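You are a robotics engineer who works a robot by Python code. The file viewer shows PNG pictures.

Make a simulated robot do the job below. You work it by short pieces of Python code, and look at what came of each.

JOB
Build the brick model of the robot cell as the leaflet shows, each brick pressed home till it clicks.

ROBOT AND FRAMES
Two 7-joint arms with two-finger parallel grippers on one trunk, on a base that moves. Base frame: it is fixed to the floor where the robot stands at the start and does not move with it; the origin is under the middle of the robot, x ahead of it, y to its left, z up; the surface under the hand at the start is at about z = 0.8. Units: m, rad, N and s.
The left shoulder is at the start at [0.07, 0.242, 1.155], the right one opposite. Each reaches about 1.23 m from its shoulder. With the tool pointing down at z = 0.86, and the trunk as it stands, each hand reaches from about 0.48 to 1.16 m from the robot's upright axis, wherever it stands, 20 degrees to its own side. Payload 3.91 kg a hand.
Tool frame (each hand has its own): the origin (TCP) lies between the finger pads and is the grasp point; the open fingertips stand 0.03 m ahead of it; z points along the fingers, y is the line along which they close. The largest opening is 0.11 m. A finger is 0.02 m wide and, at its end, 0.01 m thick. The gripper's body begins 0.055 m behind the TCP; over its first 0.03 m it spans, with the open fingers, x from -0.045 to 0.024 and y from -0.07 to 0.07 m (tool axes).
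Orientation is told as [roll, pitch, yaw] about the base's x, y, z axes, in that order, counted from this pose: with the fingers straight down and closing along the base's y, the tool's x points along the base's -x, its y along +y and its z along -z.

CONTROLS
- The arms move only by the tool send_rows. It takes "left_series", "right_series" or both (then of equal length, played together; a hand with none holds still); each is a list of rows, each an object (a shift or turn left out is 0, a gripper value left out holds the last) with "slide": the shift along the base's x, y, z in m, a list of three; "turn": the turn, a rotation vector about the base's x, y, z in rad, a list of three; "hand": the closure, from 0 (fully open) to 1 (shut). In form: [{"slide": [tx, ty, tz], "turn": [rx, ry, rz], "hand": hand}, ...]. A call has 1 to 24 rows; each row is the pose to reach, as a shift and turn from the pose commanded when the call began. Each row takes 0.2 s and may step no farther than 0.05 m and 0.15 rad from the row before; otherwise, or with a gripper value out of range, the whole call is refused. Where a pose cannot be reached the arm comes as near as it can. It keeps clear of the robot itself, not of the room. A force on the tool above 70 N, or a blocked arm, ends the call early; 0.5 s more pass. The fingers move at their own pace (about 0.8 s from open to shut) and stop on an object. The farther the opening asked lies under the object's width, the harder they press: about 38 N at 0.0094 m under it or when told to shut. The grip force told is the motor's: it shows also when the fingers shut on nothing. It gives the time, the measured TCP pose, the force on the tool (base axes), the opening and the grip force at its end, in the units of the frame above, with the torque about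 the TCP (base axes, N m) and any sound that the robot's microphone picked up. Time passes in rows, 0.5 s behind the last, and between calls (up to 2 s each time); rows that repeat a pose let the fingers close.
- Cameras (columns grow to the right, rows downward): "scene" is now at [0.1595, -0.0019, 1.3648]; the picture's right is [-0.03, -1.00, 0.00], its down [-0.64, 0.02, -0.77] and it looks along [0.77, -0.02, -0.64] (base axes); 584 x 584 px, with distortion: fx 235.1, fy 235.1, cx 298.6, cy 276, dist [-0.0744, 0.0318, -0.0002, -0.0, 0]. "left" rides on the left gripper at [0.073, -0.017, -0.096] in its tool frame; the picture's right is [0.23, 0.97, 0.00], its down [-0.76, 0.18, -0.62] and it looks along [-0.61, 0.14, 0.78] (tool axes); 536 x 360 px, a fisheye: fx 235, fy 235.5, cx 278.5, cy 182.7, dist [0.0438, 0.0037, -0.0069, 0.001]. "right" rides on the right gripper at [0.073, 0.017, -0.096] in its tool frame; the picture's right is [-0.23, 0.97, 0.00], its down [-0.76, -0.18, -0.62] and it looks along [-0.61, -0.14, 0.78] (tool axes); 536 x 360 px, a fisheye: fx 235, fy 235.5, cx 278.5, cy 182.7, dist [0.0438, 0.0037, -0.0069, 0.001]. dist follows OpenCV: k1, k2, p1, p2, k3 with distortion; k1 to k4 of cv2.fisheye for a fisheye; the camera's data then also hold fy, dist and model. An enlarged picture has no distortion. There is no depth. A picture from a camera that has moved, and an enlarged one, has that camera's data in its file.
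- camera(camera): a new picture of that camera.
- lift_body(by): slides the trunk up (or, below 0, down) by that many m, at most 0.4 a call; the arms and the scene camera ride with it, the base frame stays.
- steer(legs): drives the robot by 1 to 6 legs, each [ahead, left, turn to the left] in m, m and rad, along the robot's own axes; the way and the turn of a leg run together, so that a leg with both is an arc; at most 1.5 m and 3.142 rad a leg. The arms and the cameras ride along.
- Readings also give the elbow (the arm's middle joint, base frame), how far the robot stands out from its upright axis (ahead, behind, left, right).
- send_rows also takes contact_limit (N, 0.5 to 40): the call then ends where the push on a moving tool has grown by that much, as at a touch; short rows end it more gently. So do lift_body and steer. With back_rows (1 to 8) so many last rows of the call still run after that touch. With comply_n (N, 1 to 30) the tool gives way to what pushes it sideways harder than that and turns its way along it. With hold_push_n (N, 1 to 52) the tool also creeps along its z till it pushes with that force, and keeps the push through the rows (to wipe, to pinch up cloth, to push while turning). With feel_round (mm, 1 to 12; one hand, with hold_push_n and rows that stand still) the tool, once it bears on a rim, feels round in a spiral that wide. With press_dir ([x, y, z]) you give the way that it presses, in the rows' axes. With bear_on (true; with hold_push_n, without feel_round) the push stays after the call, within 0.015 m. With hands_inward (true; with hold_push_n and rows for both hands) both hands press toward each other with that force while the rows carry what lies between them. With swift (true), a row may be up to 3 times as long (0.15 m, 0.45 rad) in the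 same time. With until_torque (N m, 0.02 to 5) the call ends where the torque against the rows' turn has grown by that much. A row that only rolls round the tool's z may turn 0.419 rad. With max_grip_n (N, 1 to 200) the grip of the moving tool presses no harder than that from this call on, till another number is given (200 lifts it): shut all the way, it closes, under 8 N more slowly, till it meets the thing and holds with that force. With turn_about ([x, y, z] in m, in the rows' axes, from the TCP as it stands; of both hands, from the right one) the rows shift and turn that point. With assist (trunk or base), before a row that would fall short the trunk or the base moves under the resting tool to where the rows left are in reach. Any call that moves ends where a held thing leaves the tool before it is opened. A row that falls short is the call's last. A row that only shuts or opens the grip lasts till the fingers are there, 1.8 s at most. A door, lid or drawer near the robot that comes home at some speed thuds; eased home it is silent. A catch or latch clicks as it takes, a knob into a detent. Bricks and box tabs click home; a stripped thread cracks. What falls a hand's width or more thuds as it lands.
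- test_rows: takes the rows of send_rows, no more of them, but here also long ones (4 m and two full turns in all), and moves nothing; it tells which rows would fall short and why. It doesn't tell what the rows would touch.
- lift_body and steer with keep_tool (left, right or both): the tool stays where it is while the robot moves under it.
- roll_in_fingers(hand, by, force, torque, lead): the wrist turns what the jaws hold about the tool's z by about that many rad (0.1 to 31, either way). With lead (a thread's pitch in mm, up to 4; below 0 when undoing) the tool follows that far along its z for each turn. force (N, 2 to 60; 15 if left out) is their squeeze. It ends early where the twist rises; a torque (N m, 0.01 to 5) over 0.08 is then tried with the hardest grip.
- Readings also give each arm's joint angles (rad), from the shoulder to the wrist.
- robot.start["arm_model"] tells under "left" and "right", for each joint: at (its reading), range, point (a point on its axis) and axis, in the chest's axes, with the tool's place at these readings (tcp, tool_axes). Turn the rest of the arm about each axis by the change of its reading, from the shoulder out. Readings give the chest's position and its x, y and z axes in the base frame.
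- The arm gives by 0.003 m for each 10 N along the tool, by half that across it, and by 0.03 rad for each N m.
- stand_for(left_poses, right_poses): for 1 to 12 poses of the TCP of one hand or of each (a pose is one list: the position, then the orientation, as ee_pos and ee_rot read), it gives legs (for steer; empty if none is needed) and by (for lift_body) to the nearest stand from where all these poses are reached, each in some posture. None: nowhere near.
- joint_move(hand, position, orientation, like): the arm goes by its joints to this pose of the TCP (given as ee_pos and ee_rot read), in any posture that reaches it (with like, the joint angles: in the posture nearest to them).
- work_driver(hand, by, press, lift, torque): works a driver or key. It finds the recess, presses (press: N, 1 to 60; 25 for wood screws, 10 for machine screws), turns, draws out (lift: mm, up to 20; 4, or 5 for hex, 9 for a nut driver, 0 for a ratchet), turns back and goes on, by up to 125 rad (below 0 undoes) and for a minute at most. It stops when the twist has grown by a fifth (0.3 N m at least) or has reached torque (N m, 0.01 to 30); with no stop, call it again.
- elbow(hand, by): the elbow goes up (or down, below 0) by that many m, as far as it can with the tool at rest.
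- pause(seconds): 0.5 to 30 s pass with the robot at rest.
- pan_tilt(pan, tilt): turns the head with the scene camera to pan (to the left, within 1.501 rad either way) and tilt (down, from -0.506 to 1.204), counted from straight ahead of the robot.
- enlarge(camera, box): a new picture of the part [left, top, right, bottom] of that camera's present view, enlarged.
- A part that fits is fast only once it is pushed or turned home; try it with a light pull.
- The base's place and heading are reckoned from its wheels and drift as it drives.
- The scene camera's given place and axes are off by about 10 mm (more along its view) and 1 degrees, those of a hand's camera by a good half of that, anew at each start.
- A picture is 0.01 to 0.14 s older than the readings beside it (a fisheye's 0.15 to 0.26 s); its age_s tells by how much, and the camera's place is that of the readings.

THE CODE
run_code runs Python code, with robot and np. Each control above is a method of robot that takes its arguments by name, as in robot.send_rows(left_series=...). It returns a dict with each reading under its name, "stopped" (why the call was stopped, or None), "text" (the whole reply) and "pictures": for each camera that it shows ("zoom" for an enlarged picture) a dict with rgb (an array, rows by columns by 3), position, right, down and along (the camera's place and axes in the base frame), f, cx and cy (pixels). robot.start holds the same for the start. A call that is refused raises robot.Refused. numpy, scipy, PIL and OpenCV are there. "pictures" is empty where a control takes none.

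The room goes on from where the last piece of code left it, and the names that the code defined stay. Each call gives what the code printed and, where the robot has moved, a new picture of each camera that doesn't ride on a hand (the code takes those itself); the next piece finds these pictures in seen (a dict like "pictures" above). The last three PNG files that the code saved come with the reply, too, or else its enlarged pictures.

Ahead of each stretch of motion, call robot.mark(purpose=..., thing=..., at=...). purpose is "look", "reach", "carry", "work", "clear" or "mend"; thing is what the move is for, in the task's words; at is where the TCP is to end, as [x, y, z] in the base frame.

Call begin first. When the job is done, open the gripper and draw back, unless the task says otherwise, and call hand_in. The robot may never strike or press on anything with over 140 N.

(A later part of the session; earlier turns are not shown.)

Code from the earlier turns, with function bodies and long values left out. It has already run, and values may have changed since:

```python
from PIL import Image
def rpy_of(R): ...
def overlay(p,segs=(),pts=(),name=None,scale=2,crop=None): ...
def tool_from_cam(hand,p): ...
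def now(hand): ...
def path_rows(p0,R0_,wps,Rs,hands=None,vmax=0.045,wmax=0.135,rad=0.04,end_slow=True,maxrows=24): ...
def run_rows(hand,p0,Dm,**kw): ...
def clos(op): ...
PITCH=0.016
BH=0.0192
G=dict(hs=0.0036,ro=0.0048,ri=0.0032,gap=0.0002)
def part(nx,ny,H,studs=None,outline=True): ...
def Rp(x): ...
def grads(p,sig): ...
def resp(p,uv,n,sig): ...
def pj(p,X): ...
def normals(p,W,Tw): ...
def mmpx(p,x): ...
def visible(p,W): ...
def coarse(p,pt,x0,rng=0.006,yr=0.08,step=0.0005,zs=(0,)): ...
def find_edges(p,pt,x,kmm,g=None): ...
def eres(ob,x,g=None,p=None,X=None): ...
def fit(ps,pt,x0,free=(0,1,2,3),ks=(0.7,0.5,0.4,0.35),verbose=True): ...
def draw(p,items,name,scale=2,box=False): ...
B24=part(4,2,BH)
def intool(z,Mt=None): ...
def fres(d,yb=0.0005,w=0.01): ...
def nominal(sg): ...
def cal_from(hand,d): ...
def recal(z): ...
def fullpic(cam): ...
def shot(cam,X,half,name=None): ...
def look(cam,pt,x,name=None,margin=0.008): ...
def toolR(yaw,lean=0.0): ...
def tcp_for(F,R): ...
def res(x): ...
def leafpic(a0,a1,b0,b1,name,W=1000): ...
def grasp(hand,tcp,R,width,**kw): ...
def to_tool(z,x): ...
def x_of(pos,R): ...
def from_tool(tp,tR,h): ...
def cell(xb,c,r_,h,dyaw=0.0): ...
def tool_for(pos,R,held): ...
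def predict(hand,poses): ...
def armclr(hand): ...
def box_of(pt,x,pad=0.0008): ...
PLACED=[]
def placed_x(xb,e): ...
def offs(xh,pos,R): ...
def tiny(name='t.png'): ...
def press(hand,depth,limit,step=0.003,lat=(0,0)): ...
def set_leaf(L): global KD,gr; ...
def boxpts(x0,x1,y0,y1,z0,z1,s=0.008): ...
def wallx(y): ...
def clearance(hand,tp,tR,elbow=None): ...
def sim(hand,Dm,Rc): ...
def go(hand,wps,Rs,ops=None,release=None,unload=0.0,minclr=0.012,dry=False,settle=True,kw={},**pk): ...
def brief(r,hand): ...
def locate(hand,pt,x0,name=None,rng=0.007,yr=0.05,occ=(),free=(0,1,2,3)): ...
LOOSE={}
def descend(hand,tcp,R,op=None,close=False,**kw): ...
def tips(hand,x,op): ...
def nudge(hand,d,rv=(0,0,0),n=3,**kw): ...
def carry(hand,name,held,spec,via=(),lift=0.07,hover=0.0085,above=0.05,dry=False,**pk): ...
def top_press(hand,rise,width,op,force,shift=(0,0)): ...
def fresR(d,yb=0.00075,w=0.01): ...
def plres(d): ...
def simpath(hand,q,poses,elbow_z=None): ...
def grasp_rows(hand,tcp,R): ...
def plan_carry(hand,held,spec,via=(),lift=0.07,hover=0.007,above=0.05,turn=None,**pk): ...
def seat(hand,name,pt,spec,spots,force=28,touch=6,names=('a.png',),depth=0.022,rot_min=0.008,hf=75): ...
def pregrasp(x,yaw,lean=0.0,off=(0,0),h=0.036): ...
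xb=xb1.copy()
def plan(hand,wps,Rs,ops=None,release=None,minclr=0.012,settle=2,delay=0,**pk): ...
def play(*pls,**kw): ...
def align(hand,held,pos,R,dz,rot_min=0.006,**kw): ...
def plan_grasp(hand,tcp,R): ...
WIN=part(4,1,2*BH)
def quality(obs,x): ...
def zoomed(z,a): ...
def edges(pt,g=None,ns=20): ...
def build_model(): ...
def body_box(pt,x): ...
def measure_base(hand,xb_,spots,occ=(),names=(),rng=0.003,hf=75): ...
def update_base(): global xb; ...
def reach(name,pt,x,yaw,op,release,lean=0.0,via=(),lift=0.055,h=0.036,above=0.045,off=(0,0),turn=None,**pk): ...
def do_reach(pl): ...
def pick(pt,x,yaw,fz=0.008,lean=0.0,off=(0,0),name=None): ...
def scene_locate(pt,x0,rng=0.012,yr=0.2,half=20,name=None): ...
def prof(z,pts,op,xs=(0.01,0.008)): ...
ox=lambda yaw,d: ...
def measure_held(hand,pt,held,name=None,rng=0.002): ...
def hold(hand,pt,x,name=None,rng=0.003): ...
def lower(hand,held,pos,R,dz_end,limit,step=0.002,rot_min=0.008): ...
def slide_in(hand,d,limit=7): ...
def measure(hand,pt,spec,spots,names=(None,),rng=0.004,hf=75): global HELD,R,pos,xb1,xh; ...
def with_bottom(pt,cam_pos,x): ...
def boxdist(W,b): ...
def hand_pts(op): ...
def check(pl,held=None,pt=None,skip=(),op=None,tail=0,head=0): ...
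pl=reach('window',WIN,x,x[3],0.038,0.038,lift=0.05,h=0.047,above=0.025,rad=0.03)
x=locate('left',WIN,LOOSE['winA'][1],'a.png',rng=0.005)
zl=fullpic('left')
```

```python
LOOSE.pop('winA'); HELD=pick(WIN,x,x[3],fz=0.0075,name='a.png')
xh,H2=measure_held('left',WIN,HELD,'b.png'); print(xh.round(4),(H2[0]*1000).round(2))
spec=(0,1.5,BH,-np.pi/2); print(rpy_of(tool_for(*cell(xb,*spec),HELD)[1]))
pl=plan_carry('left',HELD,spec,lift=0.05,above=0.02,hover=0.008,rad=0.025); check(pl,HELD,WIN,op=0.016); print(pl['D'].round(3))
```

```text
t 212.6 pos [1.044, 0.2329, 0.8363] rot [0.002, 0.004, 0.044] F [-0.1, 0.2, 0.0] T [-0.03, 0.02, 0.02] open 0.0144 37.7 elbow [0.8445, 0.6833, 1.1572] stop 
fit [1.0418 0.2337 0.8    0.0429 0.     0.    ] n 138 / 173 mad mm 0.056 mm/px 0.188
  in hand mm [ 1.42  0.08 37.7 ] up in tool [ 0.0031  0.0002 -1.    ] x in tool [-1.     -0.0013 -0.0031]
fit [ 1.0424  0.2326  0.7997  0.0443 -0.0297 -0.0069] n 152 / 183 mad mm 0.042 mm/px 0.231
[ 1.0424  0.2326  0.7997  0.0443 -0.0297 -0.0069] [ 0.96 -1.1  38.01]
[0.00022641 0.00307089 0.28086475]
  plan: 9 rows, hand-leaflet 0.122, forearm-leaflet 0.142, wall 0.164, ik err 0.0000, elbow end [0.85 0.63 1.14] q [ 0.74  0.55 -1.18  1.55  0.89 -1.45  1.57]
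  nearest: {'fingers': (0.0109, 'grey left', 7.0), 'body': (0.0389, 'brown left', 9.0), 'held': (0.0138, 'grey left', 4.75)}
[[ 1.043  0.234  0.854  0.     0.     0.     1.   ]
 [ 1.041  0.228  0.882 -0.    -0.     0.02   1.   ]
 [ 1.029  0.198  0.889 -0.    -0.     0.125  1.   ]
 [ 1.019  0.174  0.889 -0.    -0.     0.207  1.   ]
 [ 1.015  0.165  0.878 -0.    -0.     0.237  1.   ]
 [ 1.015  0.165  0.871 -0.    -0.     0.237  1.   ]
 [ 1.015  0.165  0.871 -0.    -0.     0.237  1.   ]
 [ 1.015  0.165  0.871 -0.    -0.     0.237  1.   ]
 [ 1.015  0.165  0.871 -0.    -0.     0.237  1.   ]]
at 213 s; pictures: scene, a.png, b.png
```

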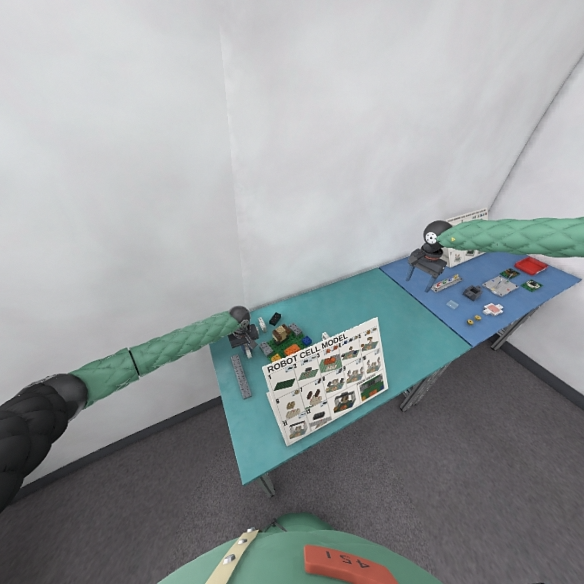

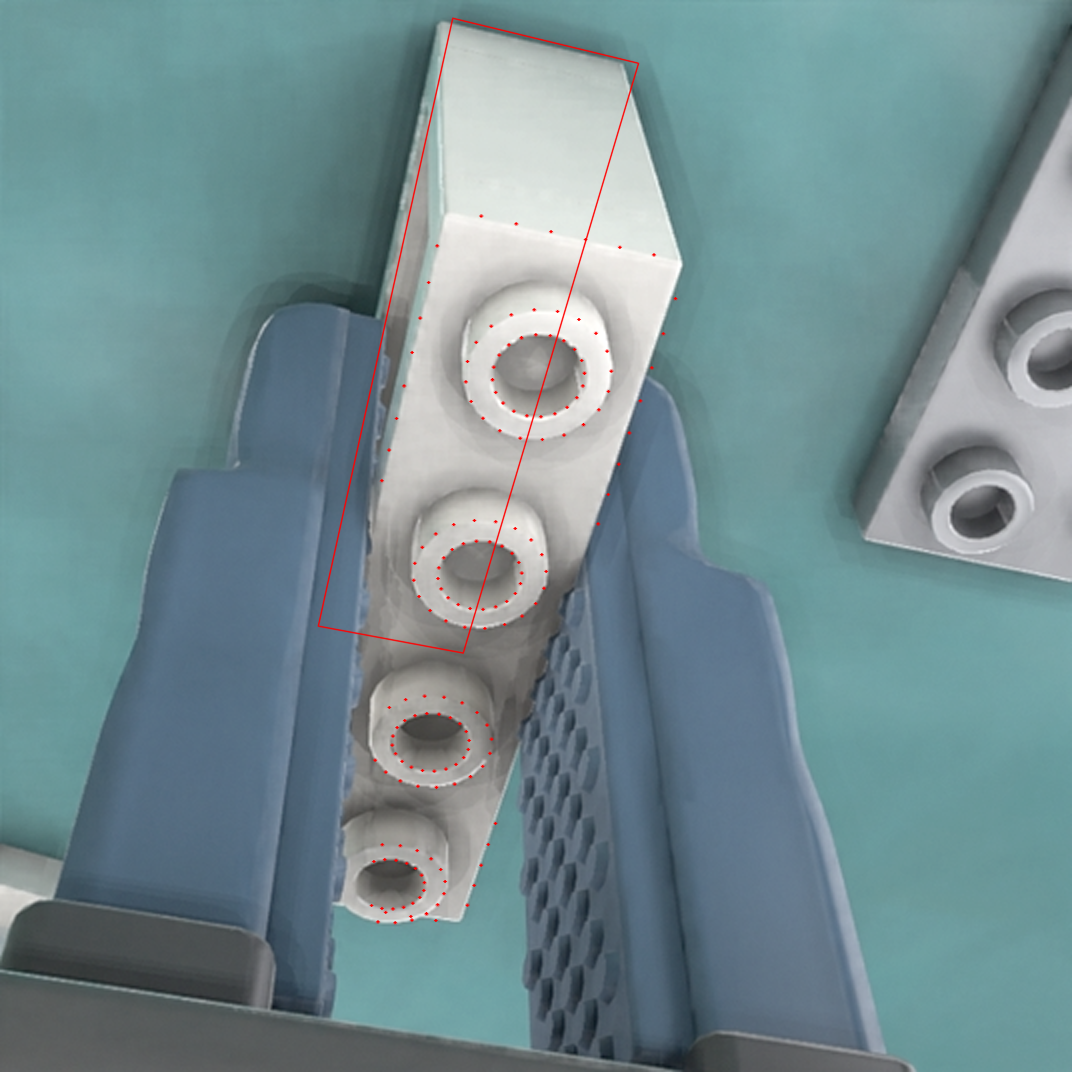

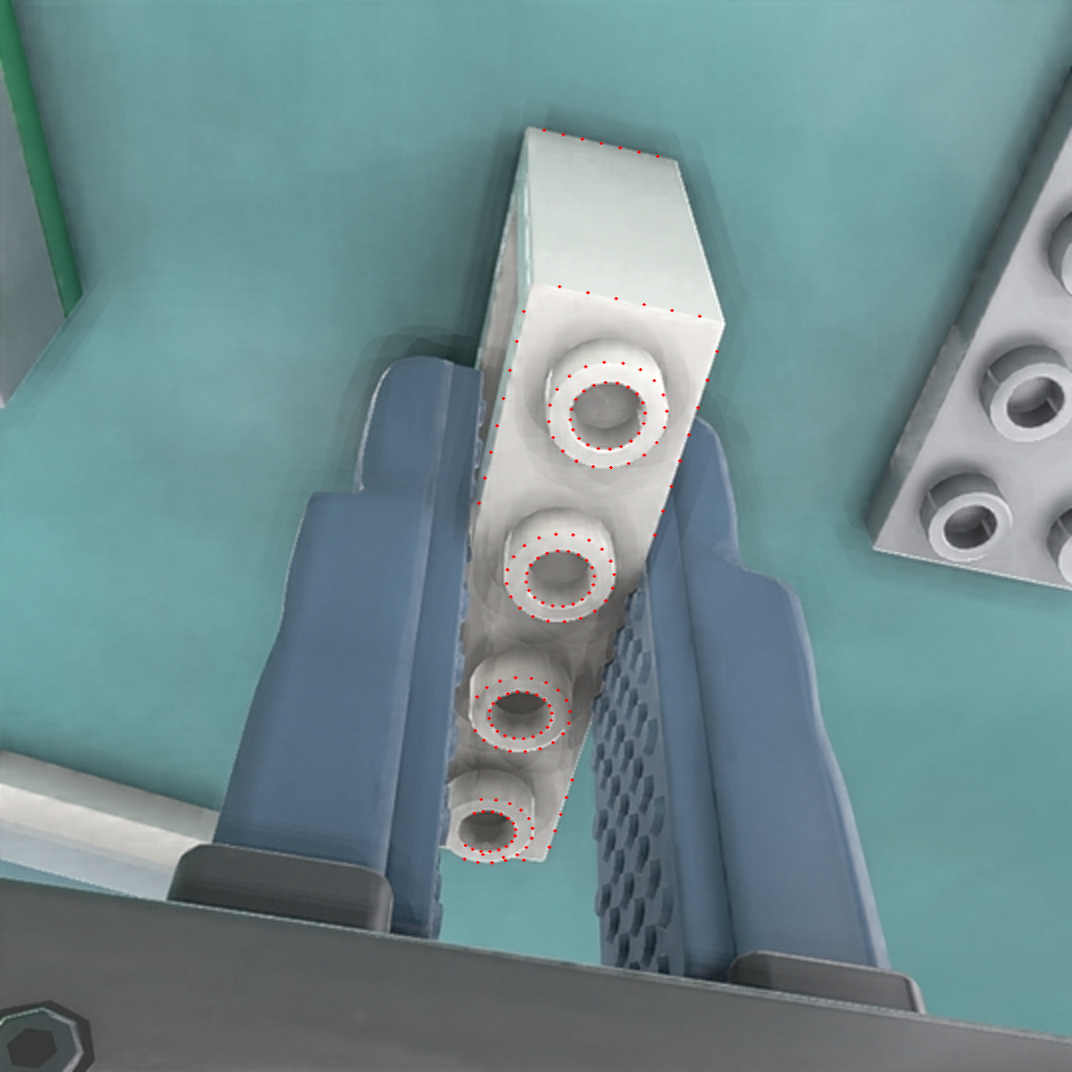

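```python
print(G)
def with_bottom(pt,cam_pos,x):
    R=Rp(x); c=(np.array(cam_pos)-x[:3])@R; hx=pt['nx']*PITCH/2-G['gap']; hy=pt['ny']*PITCH/2-G['gap']; zb=0.0002; segs=list(pt.get('segs',[]))
    for sg in (-1,1):
        if (sg*c[0]-hx)/c[2]>0.12: segs.append(([sg*hx,-hy,zb],[sg*hx,hy,zb]))
        if (sg*c[1]-hy)/c[2]>0.12: segs.append(([-hx,sg*hy,zb],[hx,sg*hy,zb]))
    if pt is WIN and abs(c[0])>hx:
        sx=np.sign(c[0]); sy=np.sign(c[1])
        segs.append(([sx*hx,-sy*hy,0.0],[sx*hx,-sy*hy,0.018])); segs.append(([sx*hx,-sy*hy,0.018],[sx*hx,-sy*hy,0.036]))
        segs.append(([sx*hx,sy*hy,zb],[sx*0.012,sy*hy,zb]))
    return dict(pt,segs=segs)
xh,H2=measure_held('left',WIN,HELD,'b.png'); print(xh.round(4),(H2[0]*1000).round(2))
```

```text
{'hs': 0.00415, 'ro': 0.004635, 'ri': 0.00293, 'gap': 0.00015}
fit [ 1.0423  0.2333  0.7996  0.0435 -0.0115 -0.0056] n 157 / 208 mad mm 0.045 mm/px 0.231
[ 1.0423  0.2333  0.7996  0.0435 -0.0115 -0.0056] [ 0.98 -0.35 38.04]
at 213 s; pictures: b.png
```

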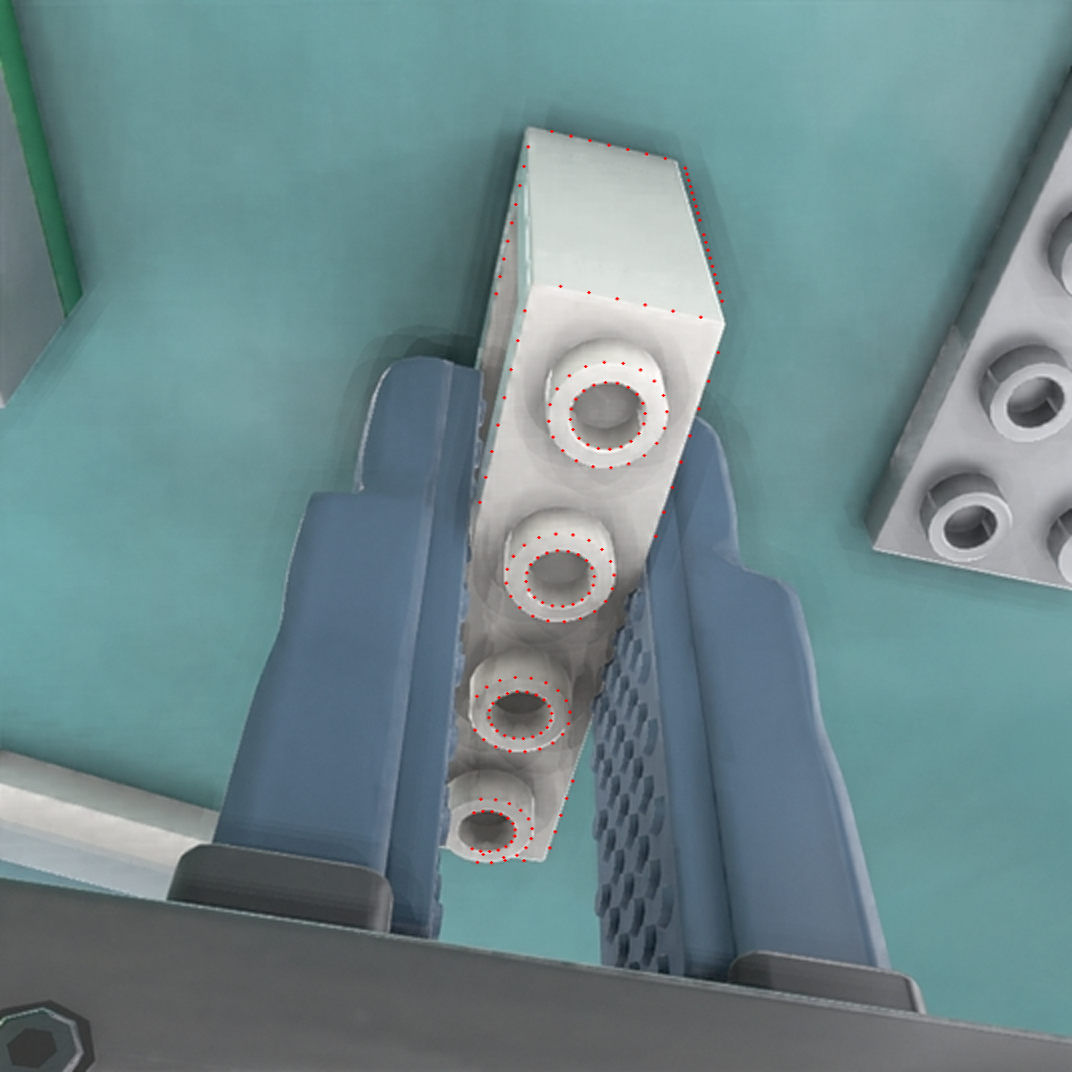

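```python
_mh_old=measure_held
def about_top(x,H,da,db):
    y=x.copy(); top=x[:3]+Rp(x)@[0,0,H]; y[4]+=da; y[5]+=db; y[:3]=top-Rp(y)@[0,0,H]; return y
def measure_held(hand,pt,held,name=None,rng=0.002):
    if pt is not WIN: return _mh_old(hand,pt,held,name,rng)
    tp,tR=now(hand); x0=from_tool(tp,tR,held); z=shot(hand,x0[:3]+[0,0,pt['H']*0.7],80)
    x=coarse(z,pt,x0,rng=rng,yr=0.02); x,_=fit(z,pt,x,free=(0,1,2,3),verbose=False)
    p2=with_bottom(pt,z['position'],x); res=[]
    for da in (0,-0.02,0.02,-0.04,0.04):
        for db in (0,-0.025,0.025):
            y,obs=fit(z,p2,about_top(x,pt['H'],da,db),free=range(6),ks=(0.7,0.5,0.4,0.35),verbose=False)
            o=obs[0]; e=np.abs(eres(o,y,X=edges(p2)[0])); res.append((np.exp(-(e/0.12)**2).sum(),y))
    res.sort(key=lambda a:-a[0]); x=res[0][1]; print('  held',x.round(4),'score',[round(a[0]) for a in res[::3]])
    if name: draw(z,[(p2,x)],name)
    return x,to_tool(z,x)
xh,H2=measure_held('left',WIN,HELD,'b.png'); print(xh.round(4),(H2[0]*1000).round(2))
```

```text
  held [ 1.0426  0.2328  0.7994  0.0444 -0.0265 -0.0082] score [137, 137, 136, 136, 136]
[ 1.0426  0.2328  0.7994  0.0444 -0.0265 -0.0082] [ 0.7  -0.93 38.25]
at 213 s; pictures: b.png
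```

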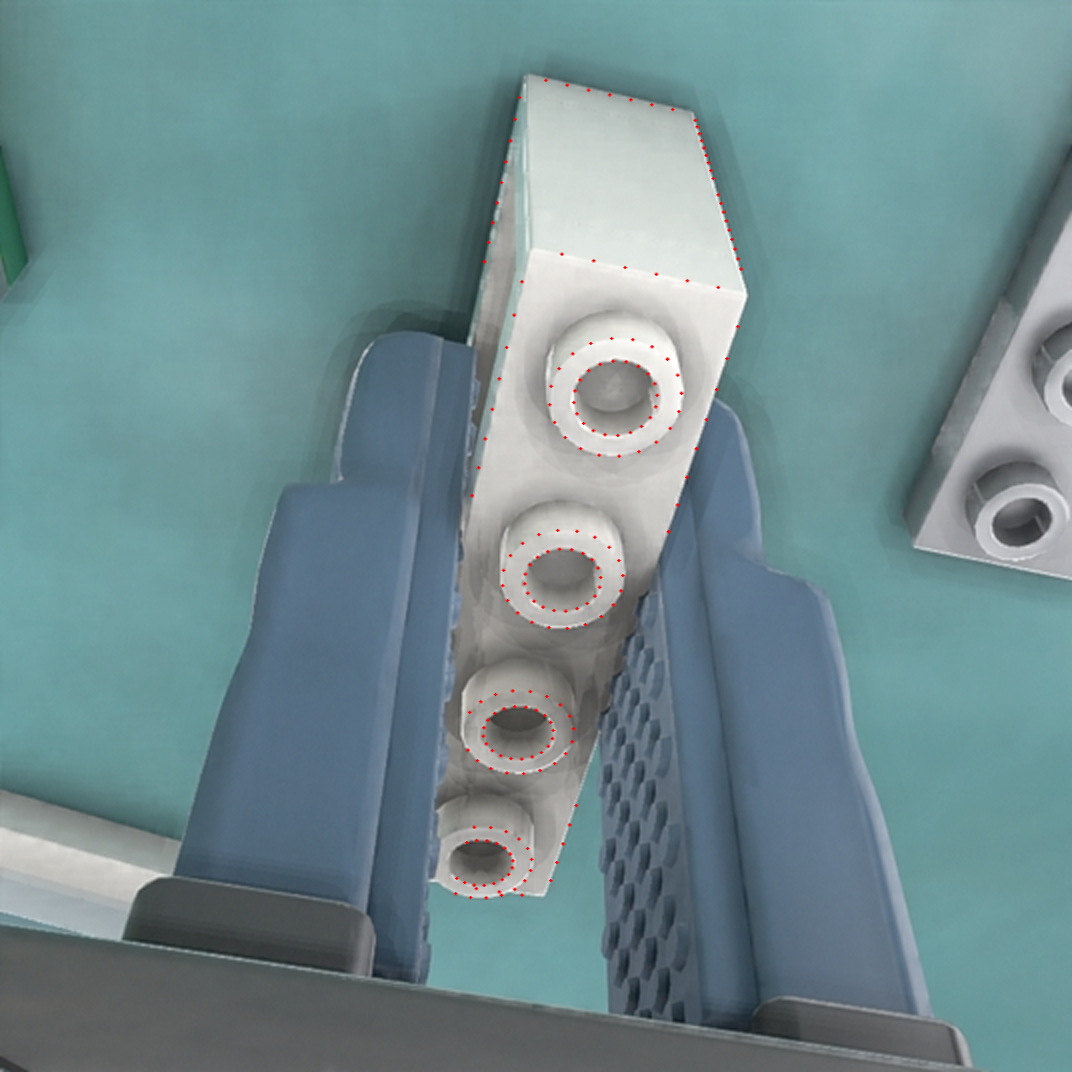

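```python
HELD=H2
pl=plan_carry('left',HELD,spec,lift=0.05,above=0.02,hover=0.008,rad=0.025); check(pl,HELD,WIN,op=0.016)
robot.mark(purpose='carry',thing='window',at=pl['at']); r=play(pl)
zl=fullpic('left'); Image.fromarray(zl['rgb']).resize((1072,720),Image.LANCZOS).save('l.png')
spots=[(2,4,0,75),(3.5,5,0,70)]
measure('left',WIN,spec,spots,names=('a.png','b.png'))
```

```text
plan: 9 rows, hand-leaflet 0.123, forearm-leaflet 0.142, wall 0.164, ik err 0.0000, elbow end [0.85 0.63 1.14] q [ 0.75  0.54 -1.19  1.54  0.9  -1.48  1.56]
  nearest: {'fingers': (0.0109, 'grey left', 7.0), 'body': (0.0374, 'tan 2x2 top', 7.0), 'held': (0.0138, 'grey left', 4.75)}
t 214.7 pos [1.0151, 0.1659, 0.8719] rot [0.03, 0.011, 0.281] F [-0.7, 0.1, 0.1] T [0.01, -0.04, -0.04] open 0.0144 37.6 elbow [0.851, 0.6341, 1.1449] stop 
  actual clearance [0.124 0.144 0.187] miss mm [0.5 1.4 0.7]
  held [ 1.0141  0.1661  0.8338  0.2826 -0.0027  0.0037] score [143, 143, 143, 143, 142]
  slip mm [ 0.26 -0.18 -0.19] rot [ 0.0014  0.0028 -0.0009]
  plate [ 1.0075  0.0723  0.7996  1.8533 -0.0019  0.0004] quality 0.57
offset mm [-0.38 -0.29 -8.73] rot [ 0.0008 -0.0034 -0.0002]
at 215 s; pictures: scene, l.png, a.png, b.png
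```

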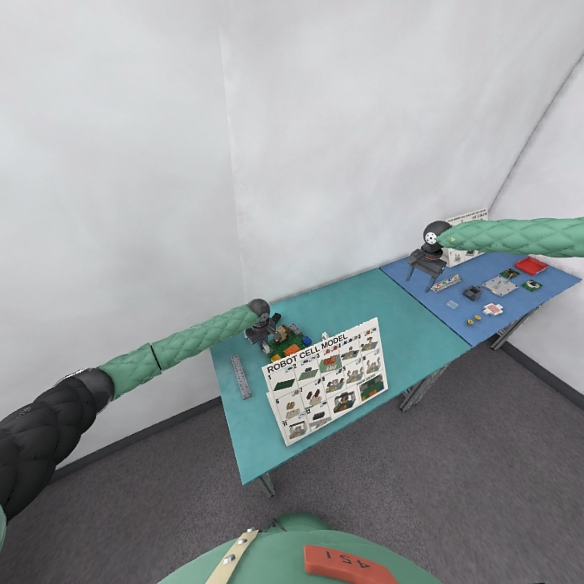

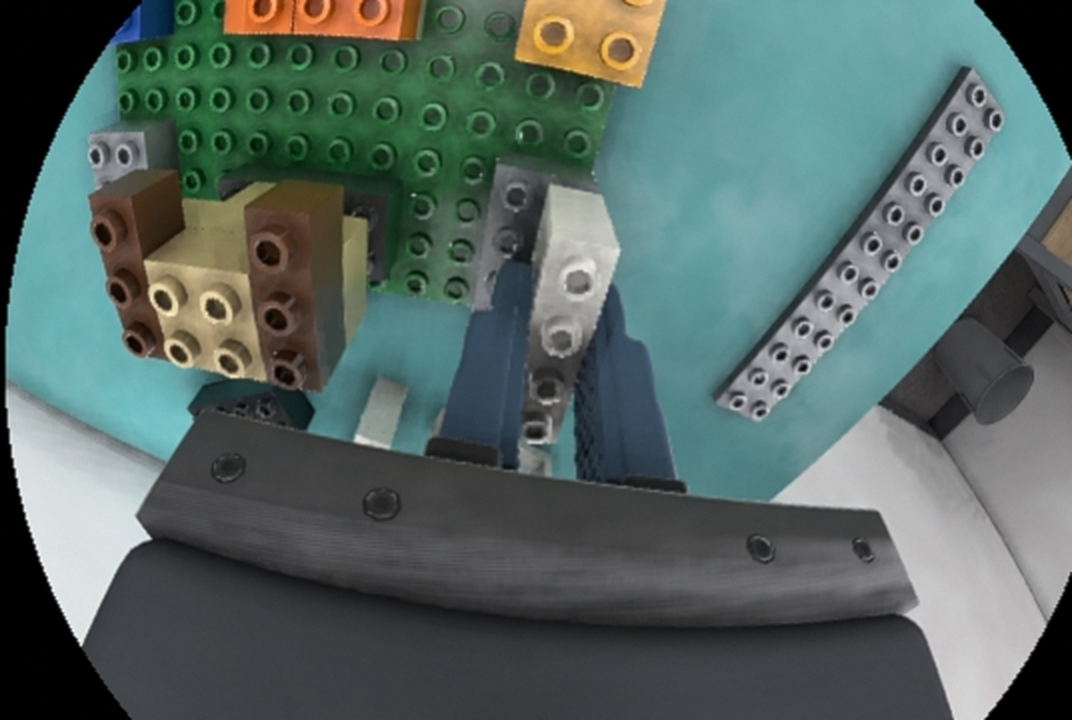

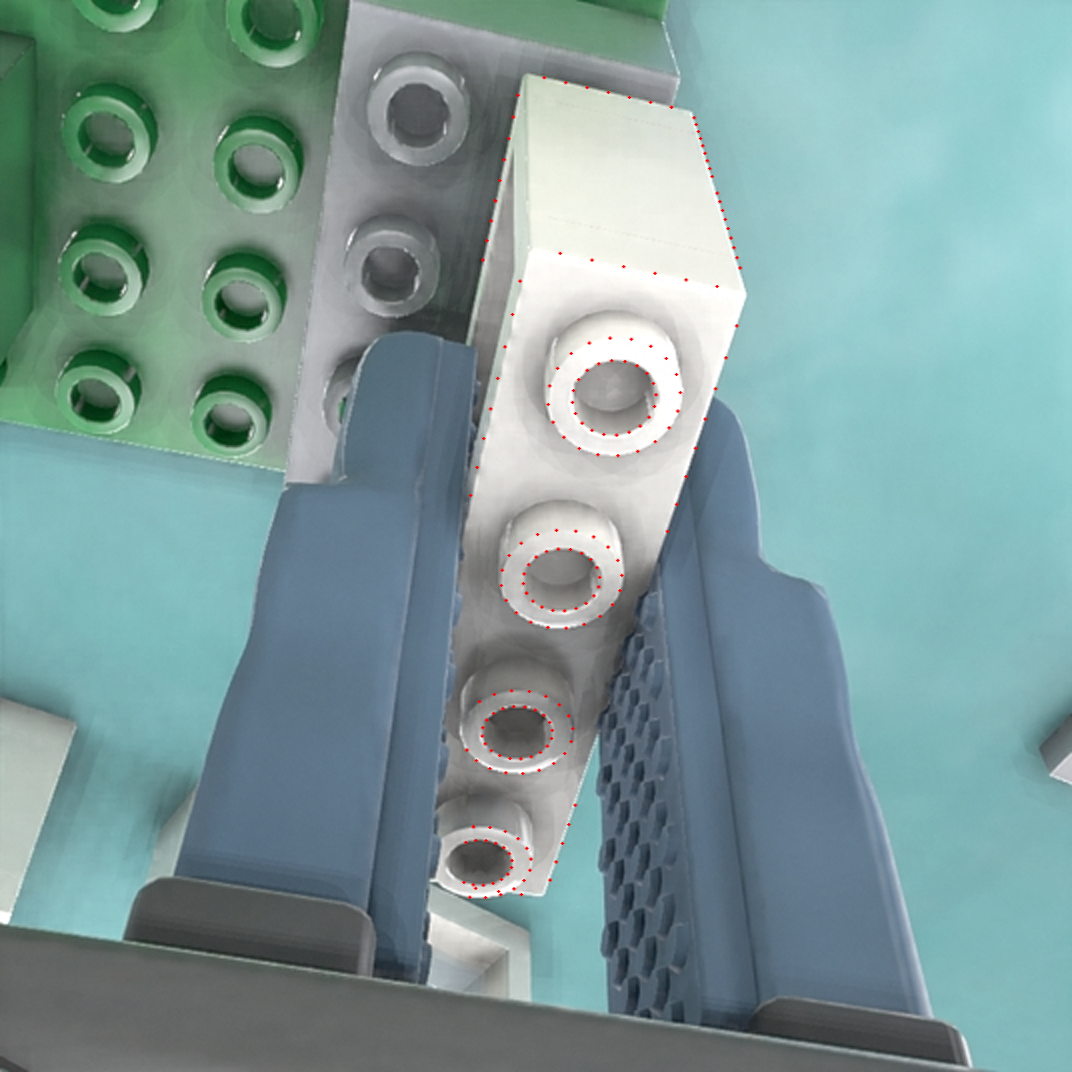

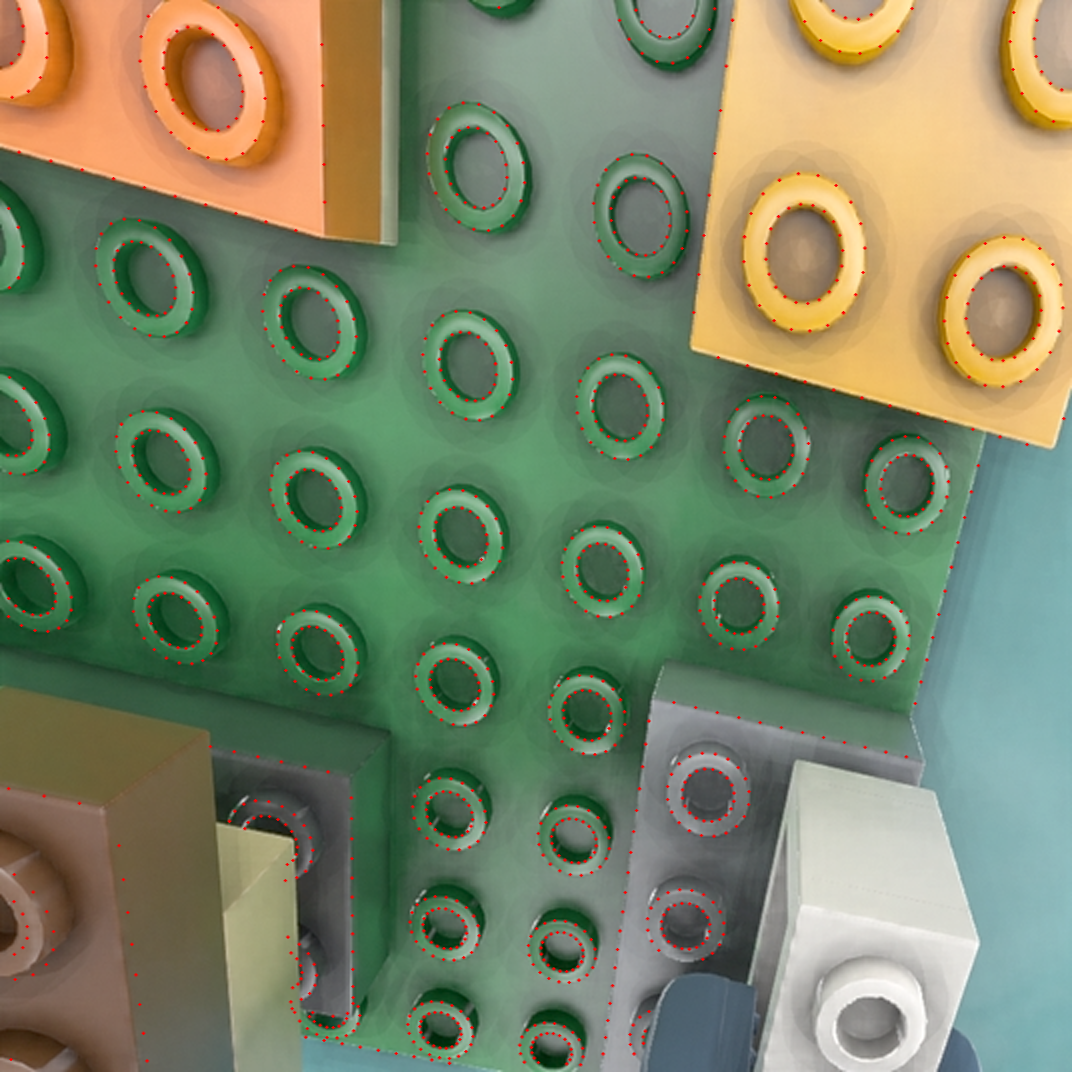

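```python
ok=seat('left','window',WIN,spec,spots,force=28,touch=6,rot_min=0.012)
if ok: PLACED.append(('win left low',WIN,*spec)); update_base()
```

```text
t 216.1 pos [1.0151, 0.1652, 0.8659] rot [0.031, 0.011, 0.281] F [0.1, -1.2, 0.2] T [0.04, 0.0, -0.03] open 0.0144 38.5 elbow [0.8475, 0.6359, 1.1429] stop stopped in row 5 (left hand): the force on the tool changed by as much as w
  held [ 1.0127  0.1668  0.8277  0.2799 -0.0008  0.0034] score [145, 144, 144, 144, 144]
  slip mm [-0.05  0.    0.07] rot [ 0.0001 -0.001   0.0007]
  plate [ 1.0061  0.0734  0.7995  1.8519 -0.0004  0.0014] quality 0.59
offset mm [-0.28  0.01 -2.64] rot [ 0.0004 -0.0019  0.0012]
t 218.1 pos [1.0157, 0.165, 0.8638] rot [0.033, 0.004, 0.281] F [1.4, -0.2, 2.4] T [0.01, -0.05, 0.02] open 0.0144 38.4 elbow [0.8438, 0.6335, 1.1398] stop stopped in row 7 (left hand): the force on the tool changed by as much as w
  >> ['heard: click']
  held [ 1.0138  0.1655  0.8241  0.2809  0.0072 -0.0035] score [148, 147, 147, 147, 146]
  slip mm [-0.14  0.15  0.05] rot [-0.0037 -0.0014 -0.0007]
  plate [ 1.0071  0.072   0.7987  1.852  -0.0004 -0.0002] quality 0.62
offset mm [-0.37 -0.1   0.19] rot [-0.0076  0.0033  0.0003]
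clicked True
at 218 s; pictures: scene, a.png
```

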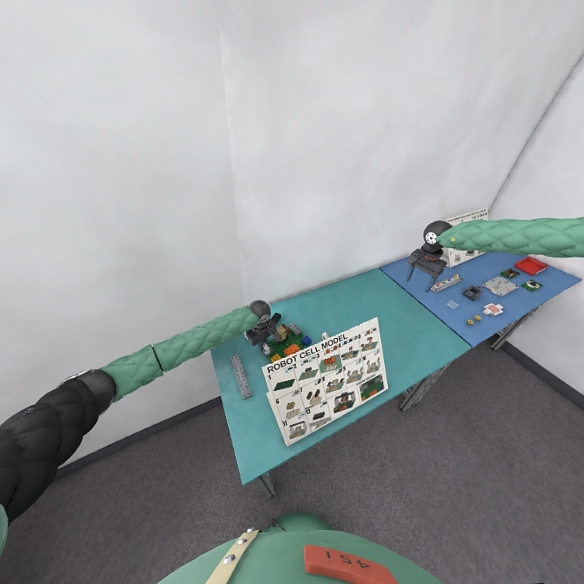

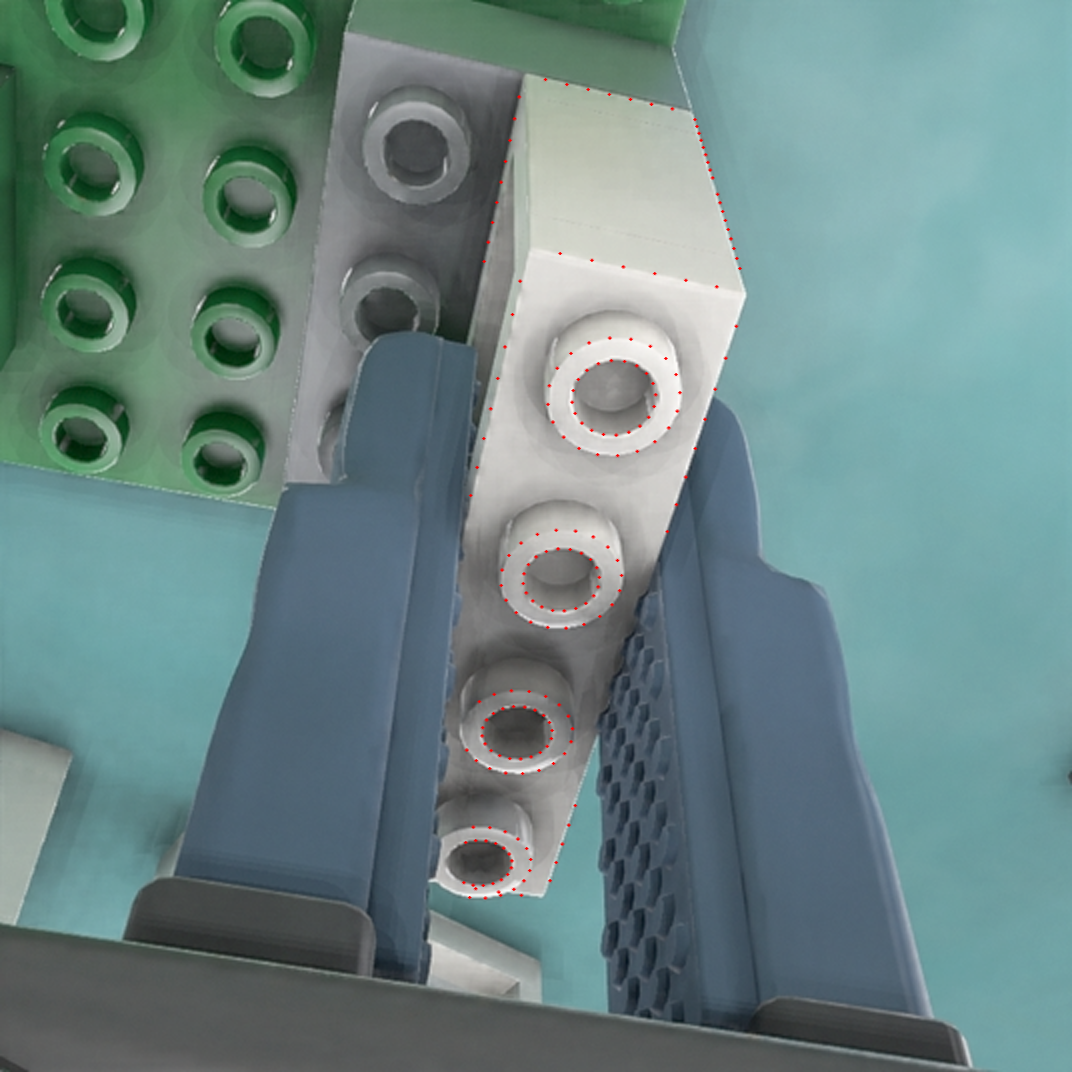

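```python
x=LOOSE['winC'][1]
pl=reach('window',WIN,x,x[3],0.034,0.028,lift=0.05,h=0.047,above=0.03,rad=0.03)
w=check(pl,skip=('win left low',)); check(pl)
print(pl['D'].round(3))
# clearance at the grasp itself
def grasp_clear(x,yaw,op,fz=0.0075,lean=0,skip=()):
    Rg=toolR(yaw,lean); tg=tcp_for(np.r_[x[:2],0.7997+fz],Rg); F,B=hand_pts(op); out={}
    obs=[(e[0],box_of(e[1],placed_x(xb,e),0)) for e in PLACED]+[(k,box_of(v[0],v[1],0)) for k,v in LOOSE.items()]
    for n,P_ in (('fingers',F),('body',B)):
        out[n]=min((round(float(boxdist(tg+P_@Rg.T,b).min()),4),on) for on,b in obs if on not in skip)
    print('  at grasp',out)
grasp_clear(x,x[3],0.034,skip=('winC',))
```

```text
plan: 10 rows, hand-leaflet 0.125, forearm-leaflet 0.142, wall 0.067, ik err 0.0000, elbow end [0.89 0.55 1.17] q [ 0.88  0.43 -1.18  1.2   0.97 -1.4   1.12]
  nearest: {'fingers': (0.0018, 'grey left', 1.0), 'body': (0.0284, 'brown left', 1.0)}
  nearest: {'fingers': (-0.0078, 'win left low', 0.0), 'body': (0.0284, 'brown left', 1.0)}
[[ 1.015  0.166  0.862  0.     0.     0.     0.745]
 [ 1.015  0.166  0.881  0.     0.     0.     0.745]
 [ 1.028  0.162  0.909 -0.003 -0.001 -0.025  0.74 ]
 [ 1.069  0.152  0.91  -0.012 -0.004 -0.099  0.723]
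 [ 1.11   0.142  0.908 -0.022 -0.007 -0.173  0.706]
 [ 1.14   0.134  0.902 -0.029 -0.009 -0.228  0.693]
 [ 1.146  0.133  0.885 -0.03  -0.009 -0.238  0.691]
 [ 1.146  0.133  0.878 -0.03  -0.009 -0.238  0.691]
 [ 1.146  0.133  0.877 -0.03  -0.009 -0.238  0.691]
 [ 1.146  0.133  0.877 -0.03  -0.009 -0.238  0.691]
 [ 1.146  0.133  0.877 -0.03  -0.009 -0.238  0.691]]
  at grasp {'fingers': (0.0046, 'winB'), 'body': (0.0325, 'brown left')}
at 218 s; pictures: none, as the robot has not moved
```

```python
pl=reach('window',WIN,x,x[3],0.031,0.028,lift=0.055,h=0.047,above=0.03,rad=0.025)
w=check(pl,op=0.028,skip=('grey left',))
assert w['fingers'][0]>0.004
r=do_reach(pl)
x=locate('left',WIN,LOOSE['winC'][1],'a.png',rng=0.005); print((x-LOOSE['winC'][1]).round(4))
zl=fullpic('left'); Image.fromarray(zl['rgb']).resize((1072,720),Image.LANCZOS).save('l.png')
xB=locate('left',WIN,LOOSE['winB'][1],'b.png',rng=0.005); print((xB-LOOSE['winB'][1]).round(4))
```

```text
plan: 10 rows, hand-leaflet 0.125, forearm-leaflet 0.143, wall 0.067, ik err 0.0000, elbow end [0.89 0.55 1.17] q [ 0.88  0.43 -1.18  1.2   0.97 -1.4   1.12]
  nearest: {'fingers': (0.0043, 'win left low', 2.5), 'body': (0.0284, 'brown left', 1.0)}
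t 220.9 pos [1.1463, 0.1317, 0.8762] rot [-0.008, 0.007, 0.045] F [-1.0, -0.2, 0.4] T [0.01, 0.0, 0.01] open 0.0305 0.0 elbow [0.8834, 0.5612, 1.1729] stop 
  actual clearance [0.244 0.206 0.065] miss mm [ 1.   0.2 -0.4]
fit [1.1428 0.1344 0.8    0.0477 0.     0.    ] n 186 / 220 mad mm 0.035 mm/px 0.198
[-0.0029  0.0015  0.      0.0056  0.      0.    ]
fit [1.1243 0.1921 0.7997 1.4317 0.     0.    ] n 187 / 220 mad mm 0.030 mm/px 0.227
[-0.      0.0001  0.001   0.0035  0.      0.    ]
at 221 s; pictures: scene, a.png, l.png, b.png
```

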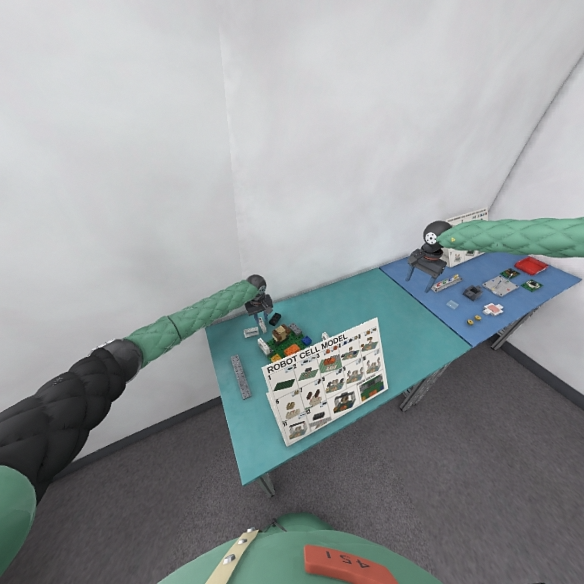

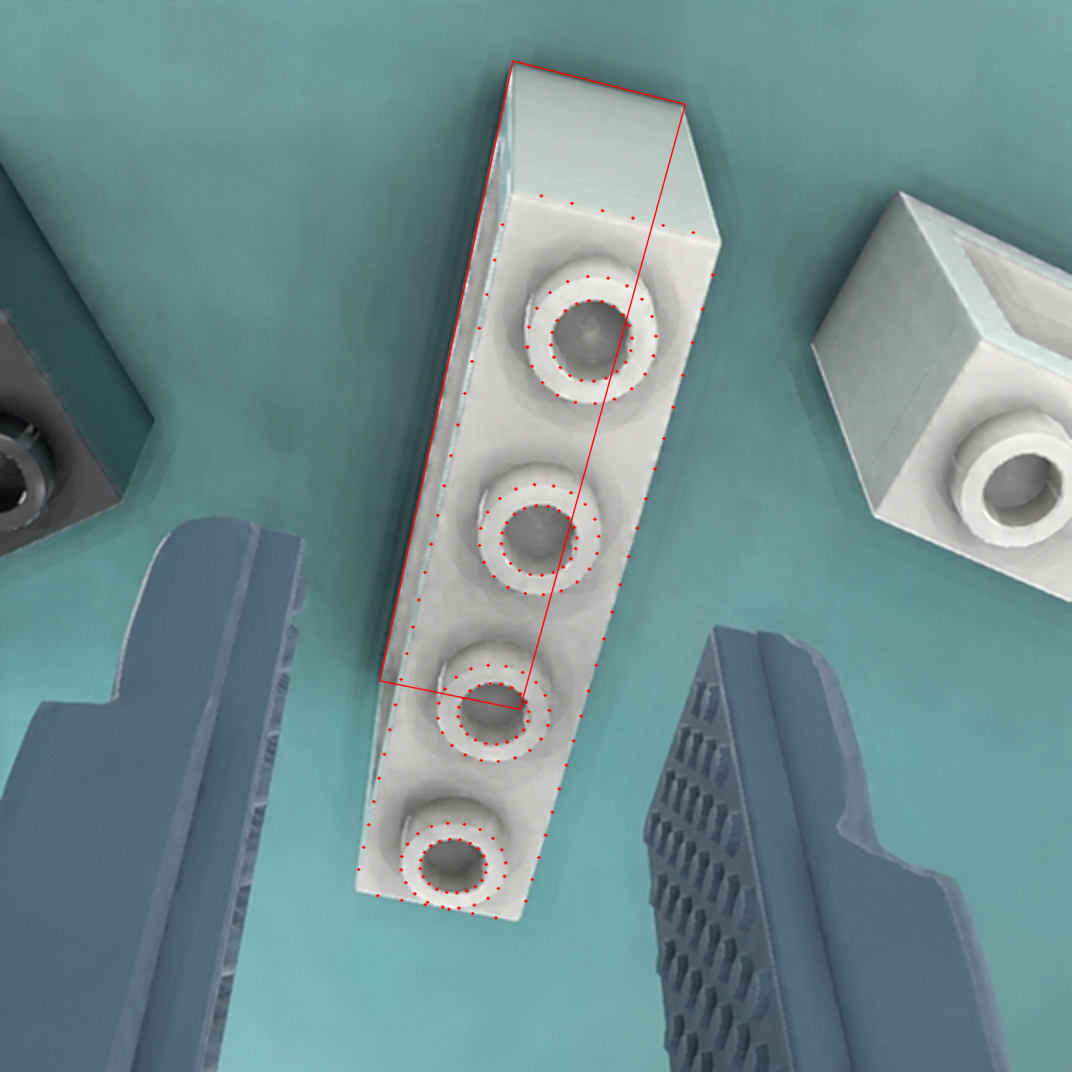

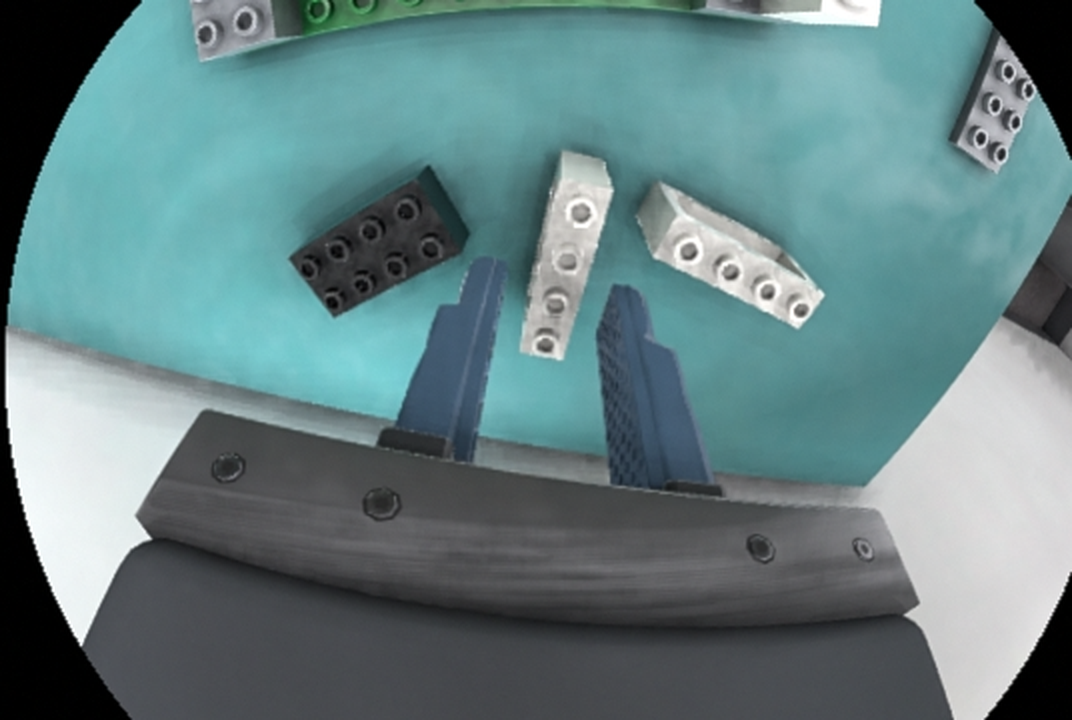

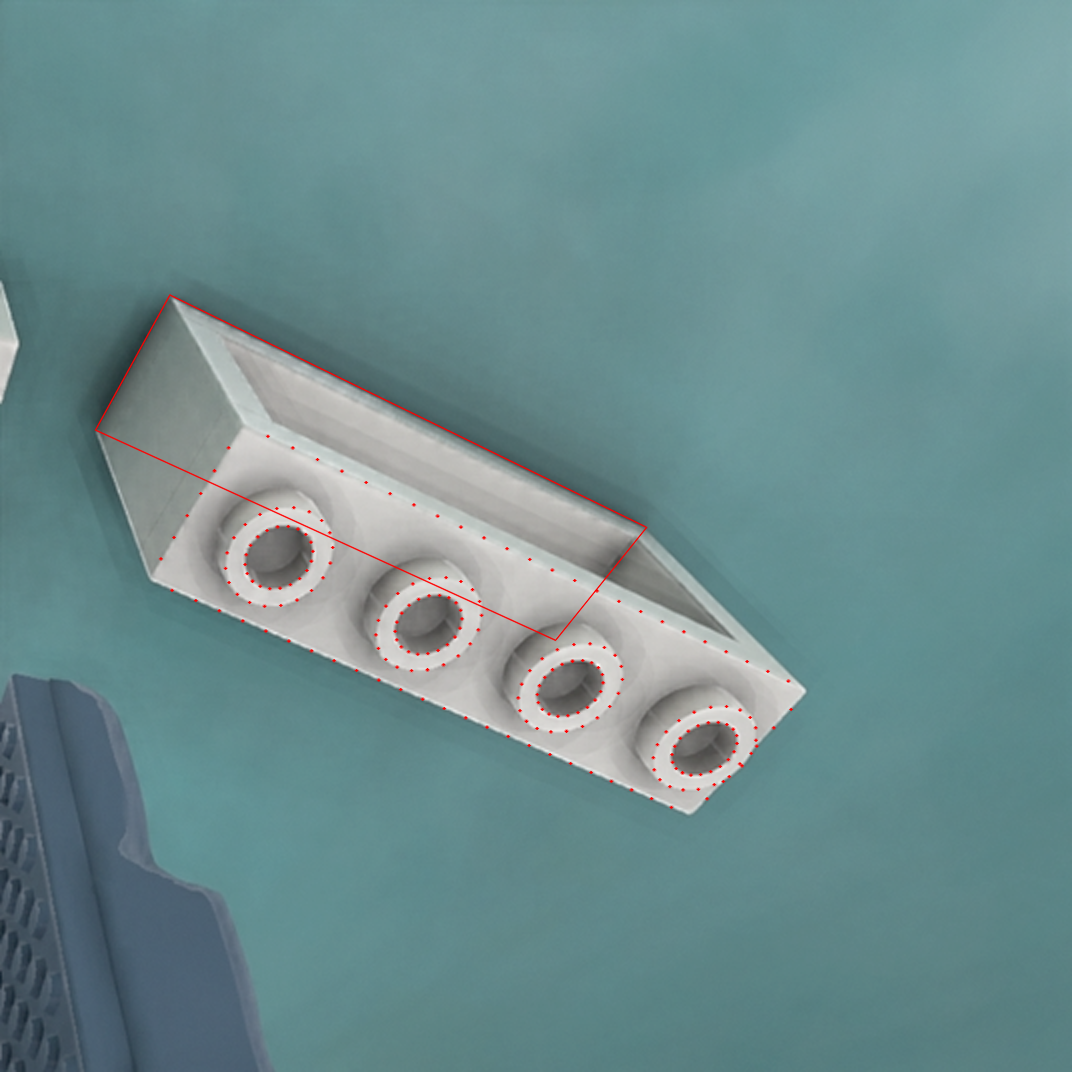

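```python
LOOSE['winB']=(WIN,xB)
xk=locate('left',B24,LOOSE['black24'][1],None,rng=0.005); print((xk-LOOSE['black24'][1]).round(4)); LOOSE['black24']=(B24,xk)
grasp_clear(x+np.array([0.001,0,0,0,0,0]),x[3],0.0305,skip=('winC',))
LOOSE.pop('winC'); HELD=pick(WIN,x,x[3],fz=0.0075,off=(0.001,0))
xh,HELD=measure_held('left',WIN,HELD,'b.png'); print(xh.round(4),(HELD[0]*1000).round(2))
spec=(11,1.5,BH,-np.pi/2); print(rpy_of(tool_for(*cell(xb,*spec),HELD)[1]))
pl=plan_carry('left',HELD,spec,lift=0.06,via=[[1.125,0.03,0.897]],above=0.022,hover=0.008,rad=0.04); check(pl,HELD,WIN,op=0.016,tail=0.01,head=0.003); print(pl['D'].round(3))
```

```text
fit [ 1.1609  0.0656  0.8    -0.8638  0.      0.    ] n 357 / 392 mad mm 0.041 mm/px 0.228
[-0.0028  0.0022 -0.     -0.0009  0.      0.    ]
  at grasp {'fingers': (0.0027, 'winB'), 'body': (0.0325, 'brown left')}
t 222.4 pos [1.1426, 0.1339, 0.8361] rot [0.005, 0.003, 0.043] F [0.8, -0.9, -1.1] T [0.0, 0.01, 0.02] open 0.0144 38.3 elbow [0.8773, 0.5479, 1.1606] stop 
fit [1.1424 0.1341 0.7997 0.046  0.     0.    ] n 140 / 173 mad mm 0.042 mm/px 0.187
  in hand mm [ 1.2 -0.2 36.8] up in tool [ 0.0027  0.0056 -1.    ] x in tool [-1.      0.0025 -0.0027]
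  held [ 1.1429  0.1342  0.7993  0.0463 -0.0004 -0.0054] score [129, 129, 129, 129, 129]
[ 1.1429  0.1342  0.7993  0.0463 -0.0004 -0.0054] [ 0.67 -0.16 37.23]
[0.00628466 0.00815287 0.27753482]
  plan: 11 rows, hand-leaflet 0.174, forearm-leaflet 0.105, wall 0.068, ik err 0.0000, elbow end [0.86 0.44 1.15] q [ 0.86  0.22 -1.18  1.14  0.88 -1.45  1.48]
  nearest: {'fingers': (0.0042, 'winB', 0.25), 'body': (0.0319, 'tan 2x2 top', 0.0), 'held': (0.0214, 'winB', 1.5)}
[[ 1.144  0.134  0.855  0.     0.     0.     1.   ]
 [ 1.142  0.127  0.887 -0.     0.     0.01   1.   ]
 [ 1.136  0.089  0.897 -0.     0.001  0.061  1.   ]
 [ 1.126  0.048  0.897 -0.     0.003  0.118  1.   ]
 [ 1.1    0.017  0.895 -0.     0.004  0.178  1.   ]
 [ 1.073  0.002  0.891 -0.     0.005  0.219  1.   ]
 [ 1.063 -0.004  0.878 -0.     0.005  0.234  1.   ]
 [ 1.063 -0.004  0.871 -0.     0.005  0.234  1.   ]
 [ 1.063 -0.004  0.87  -0.     0.005  0.234  1.   ]
 [ 1.063 -0.004  0.87  -0.     0.005  0.234  1.   ]
 [ 1.063 -0.004  0.87  -0.     0.005  0.234  1.   ]]
at 222 s; pictures: scene, b.png
```

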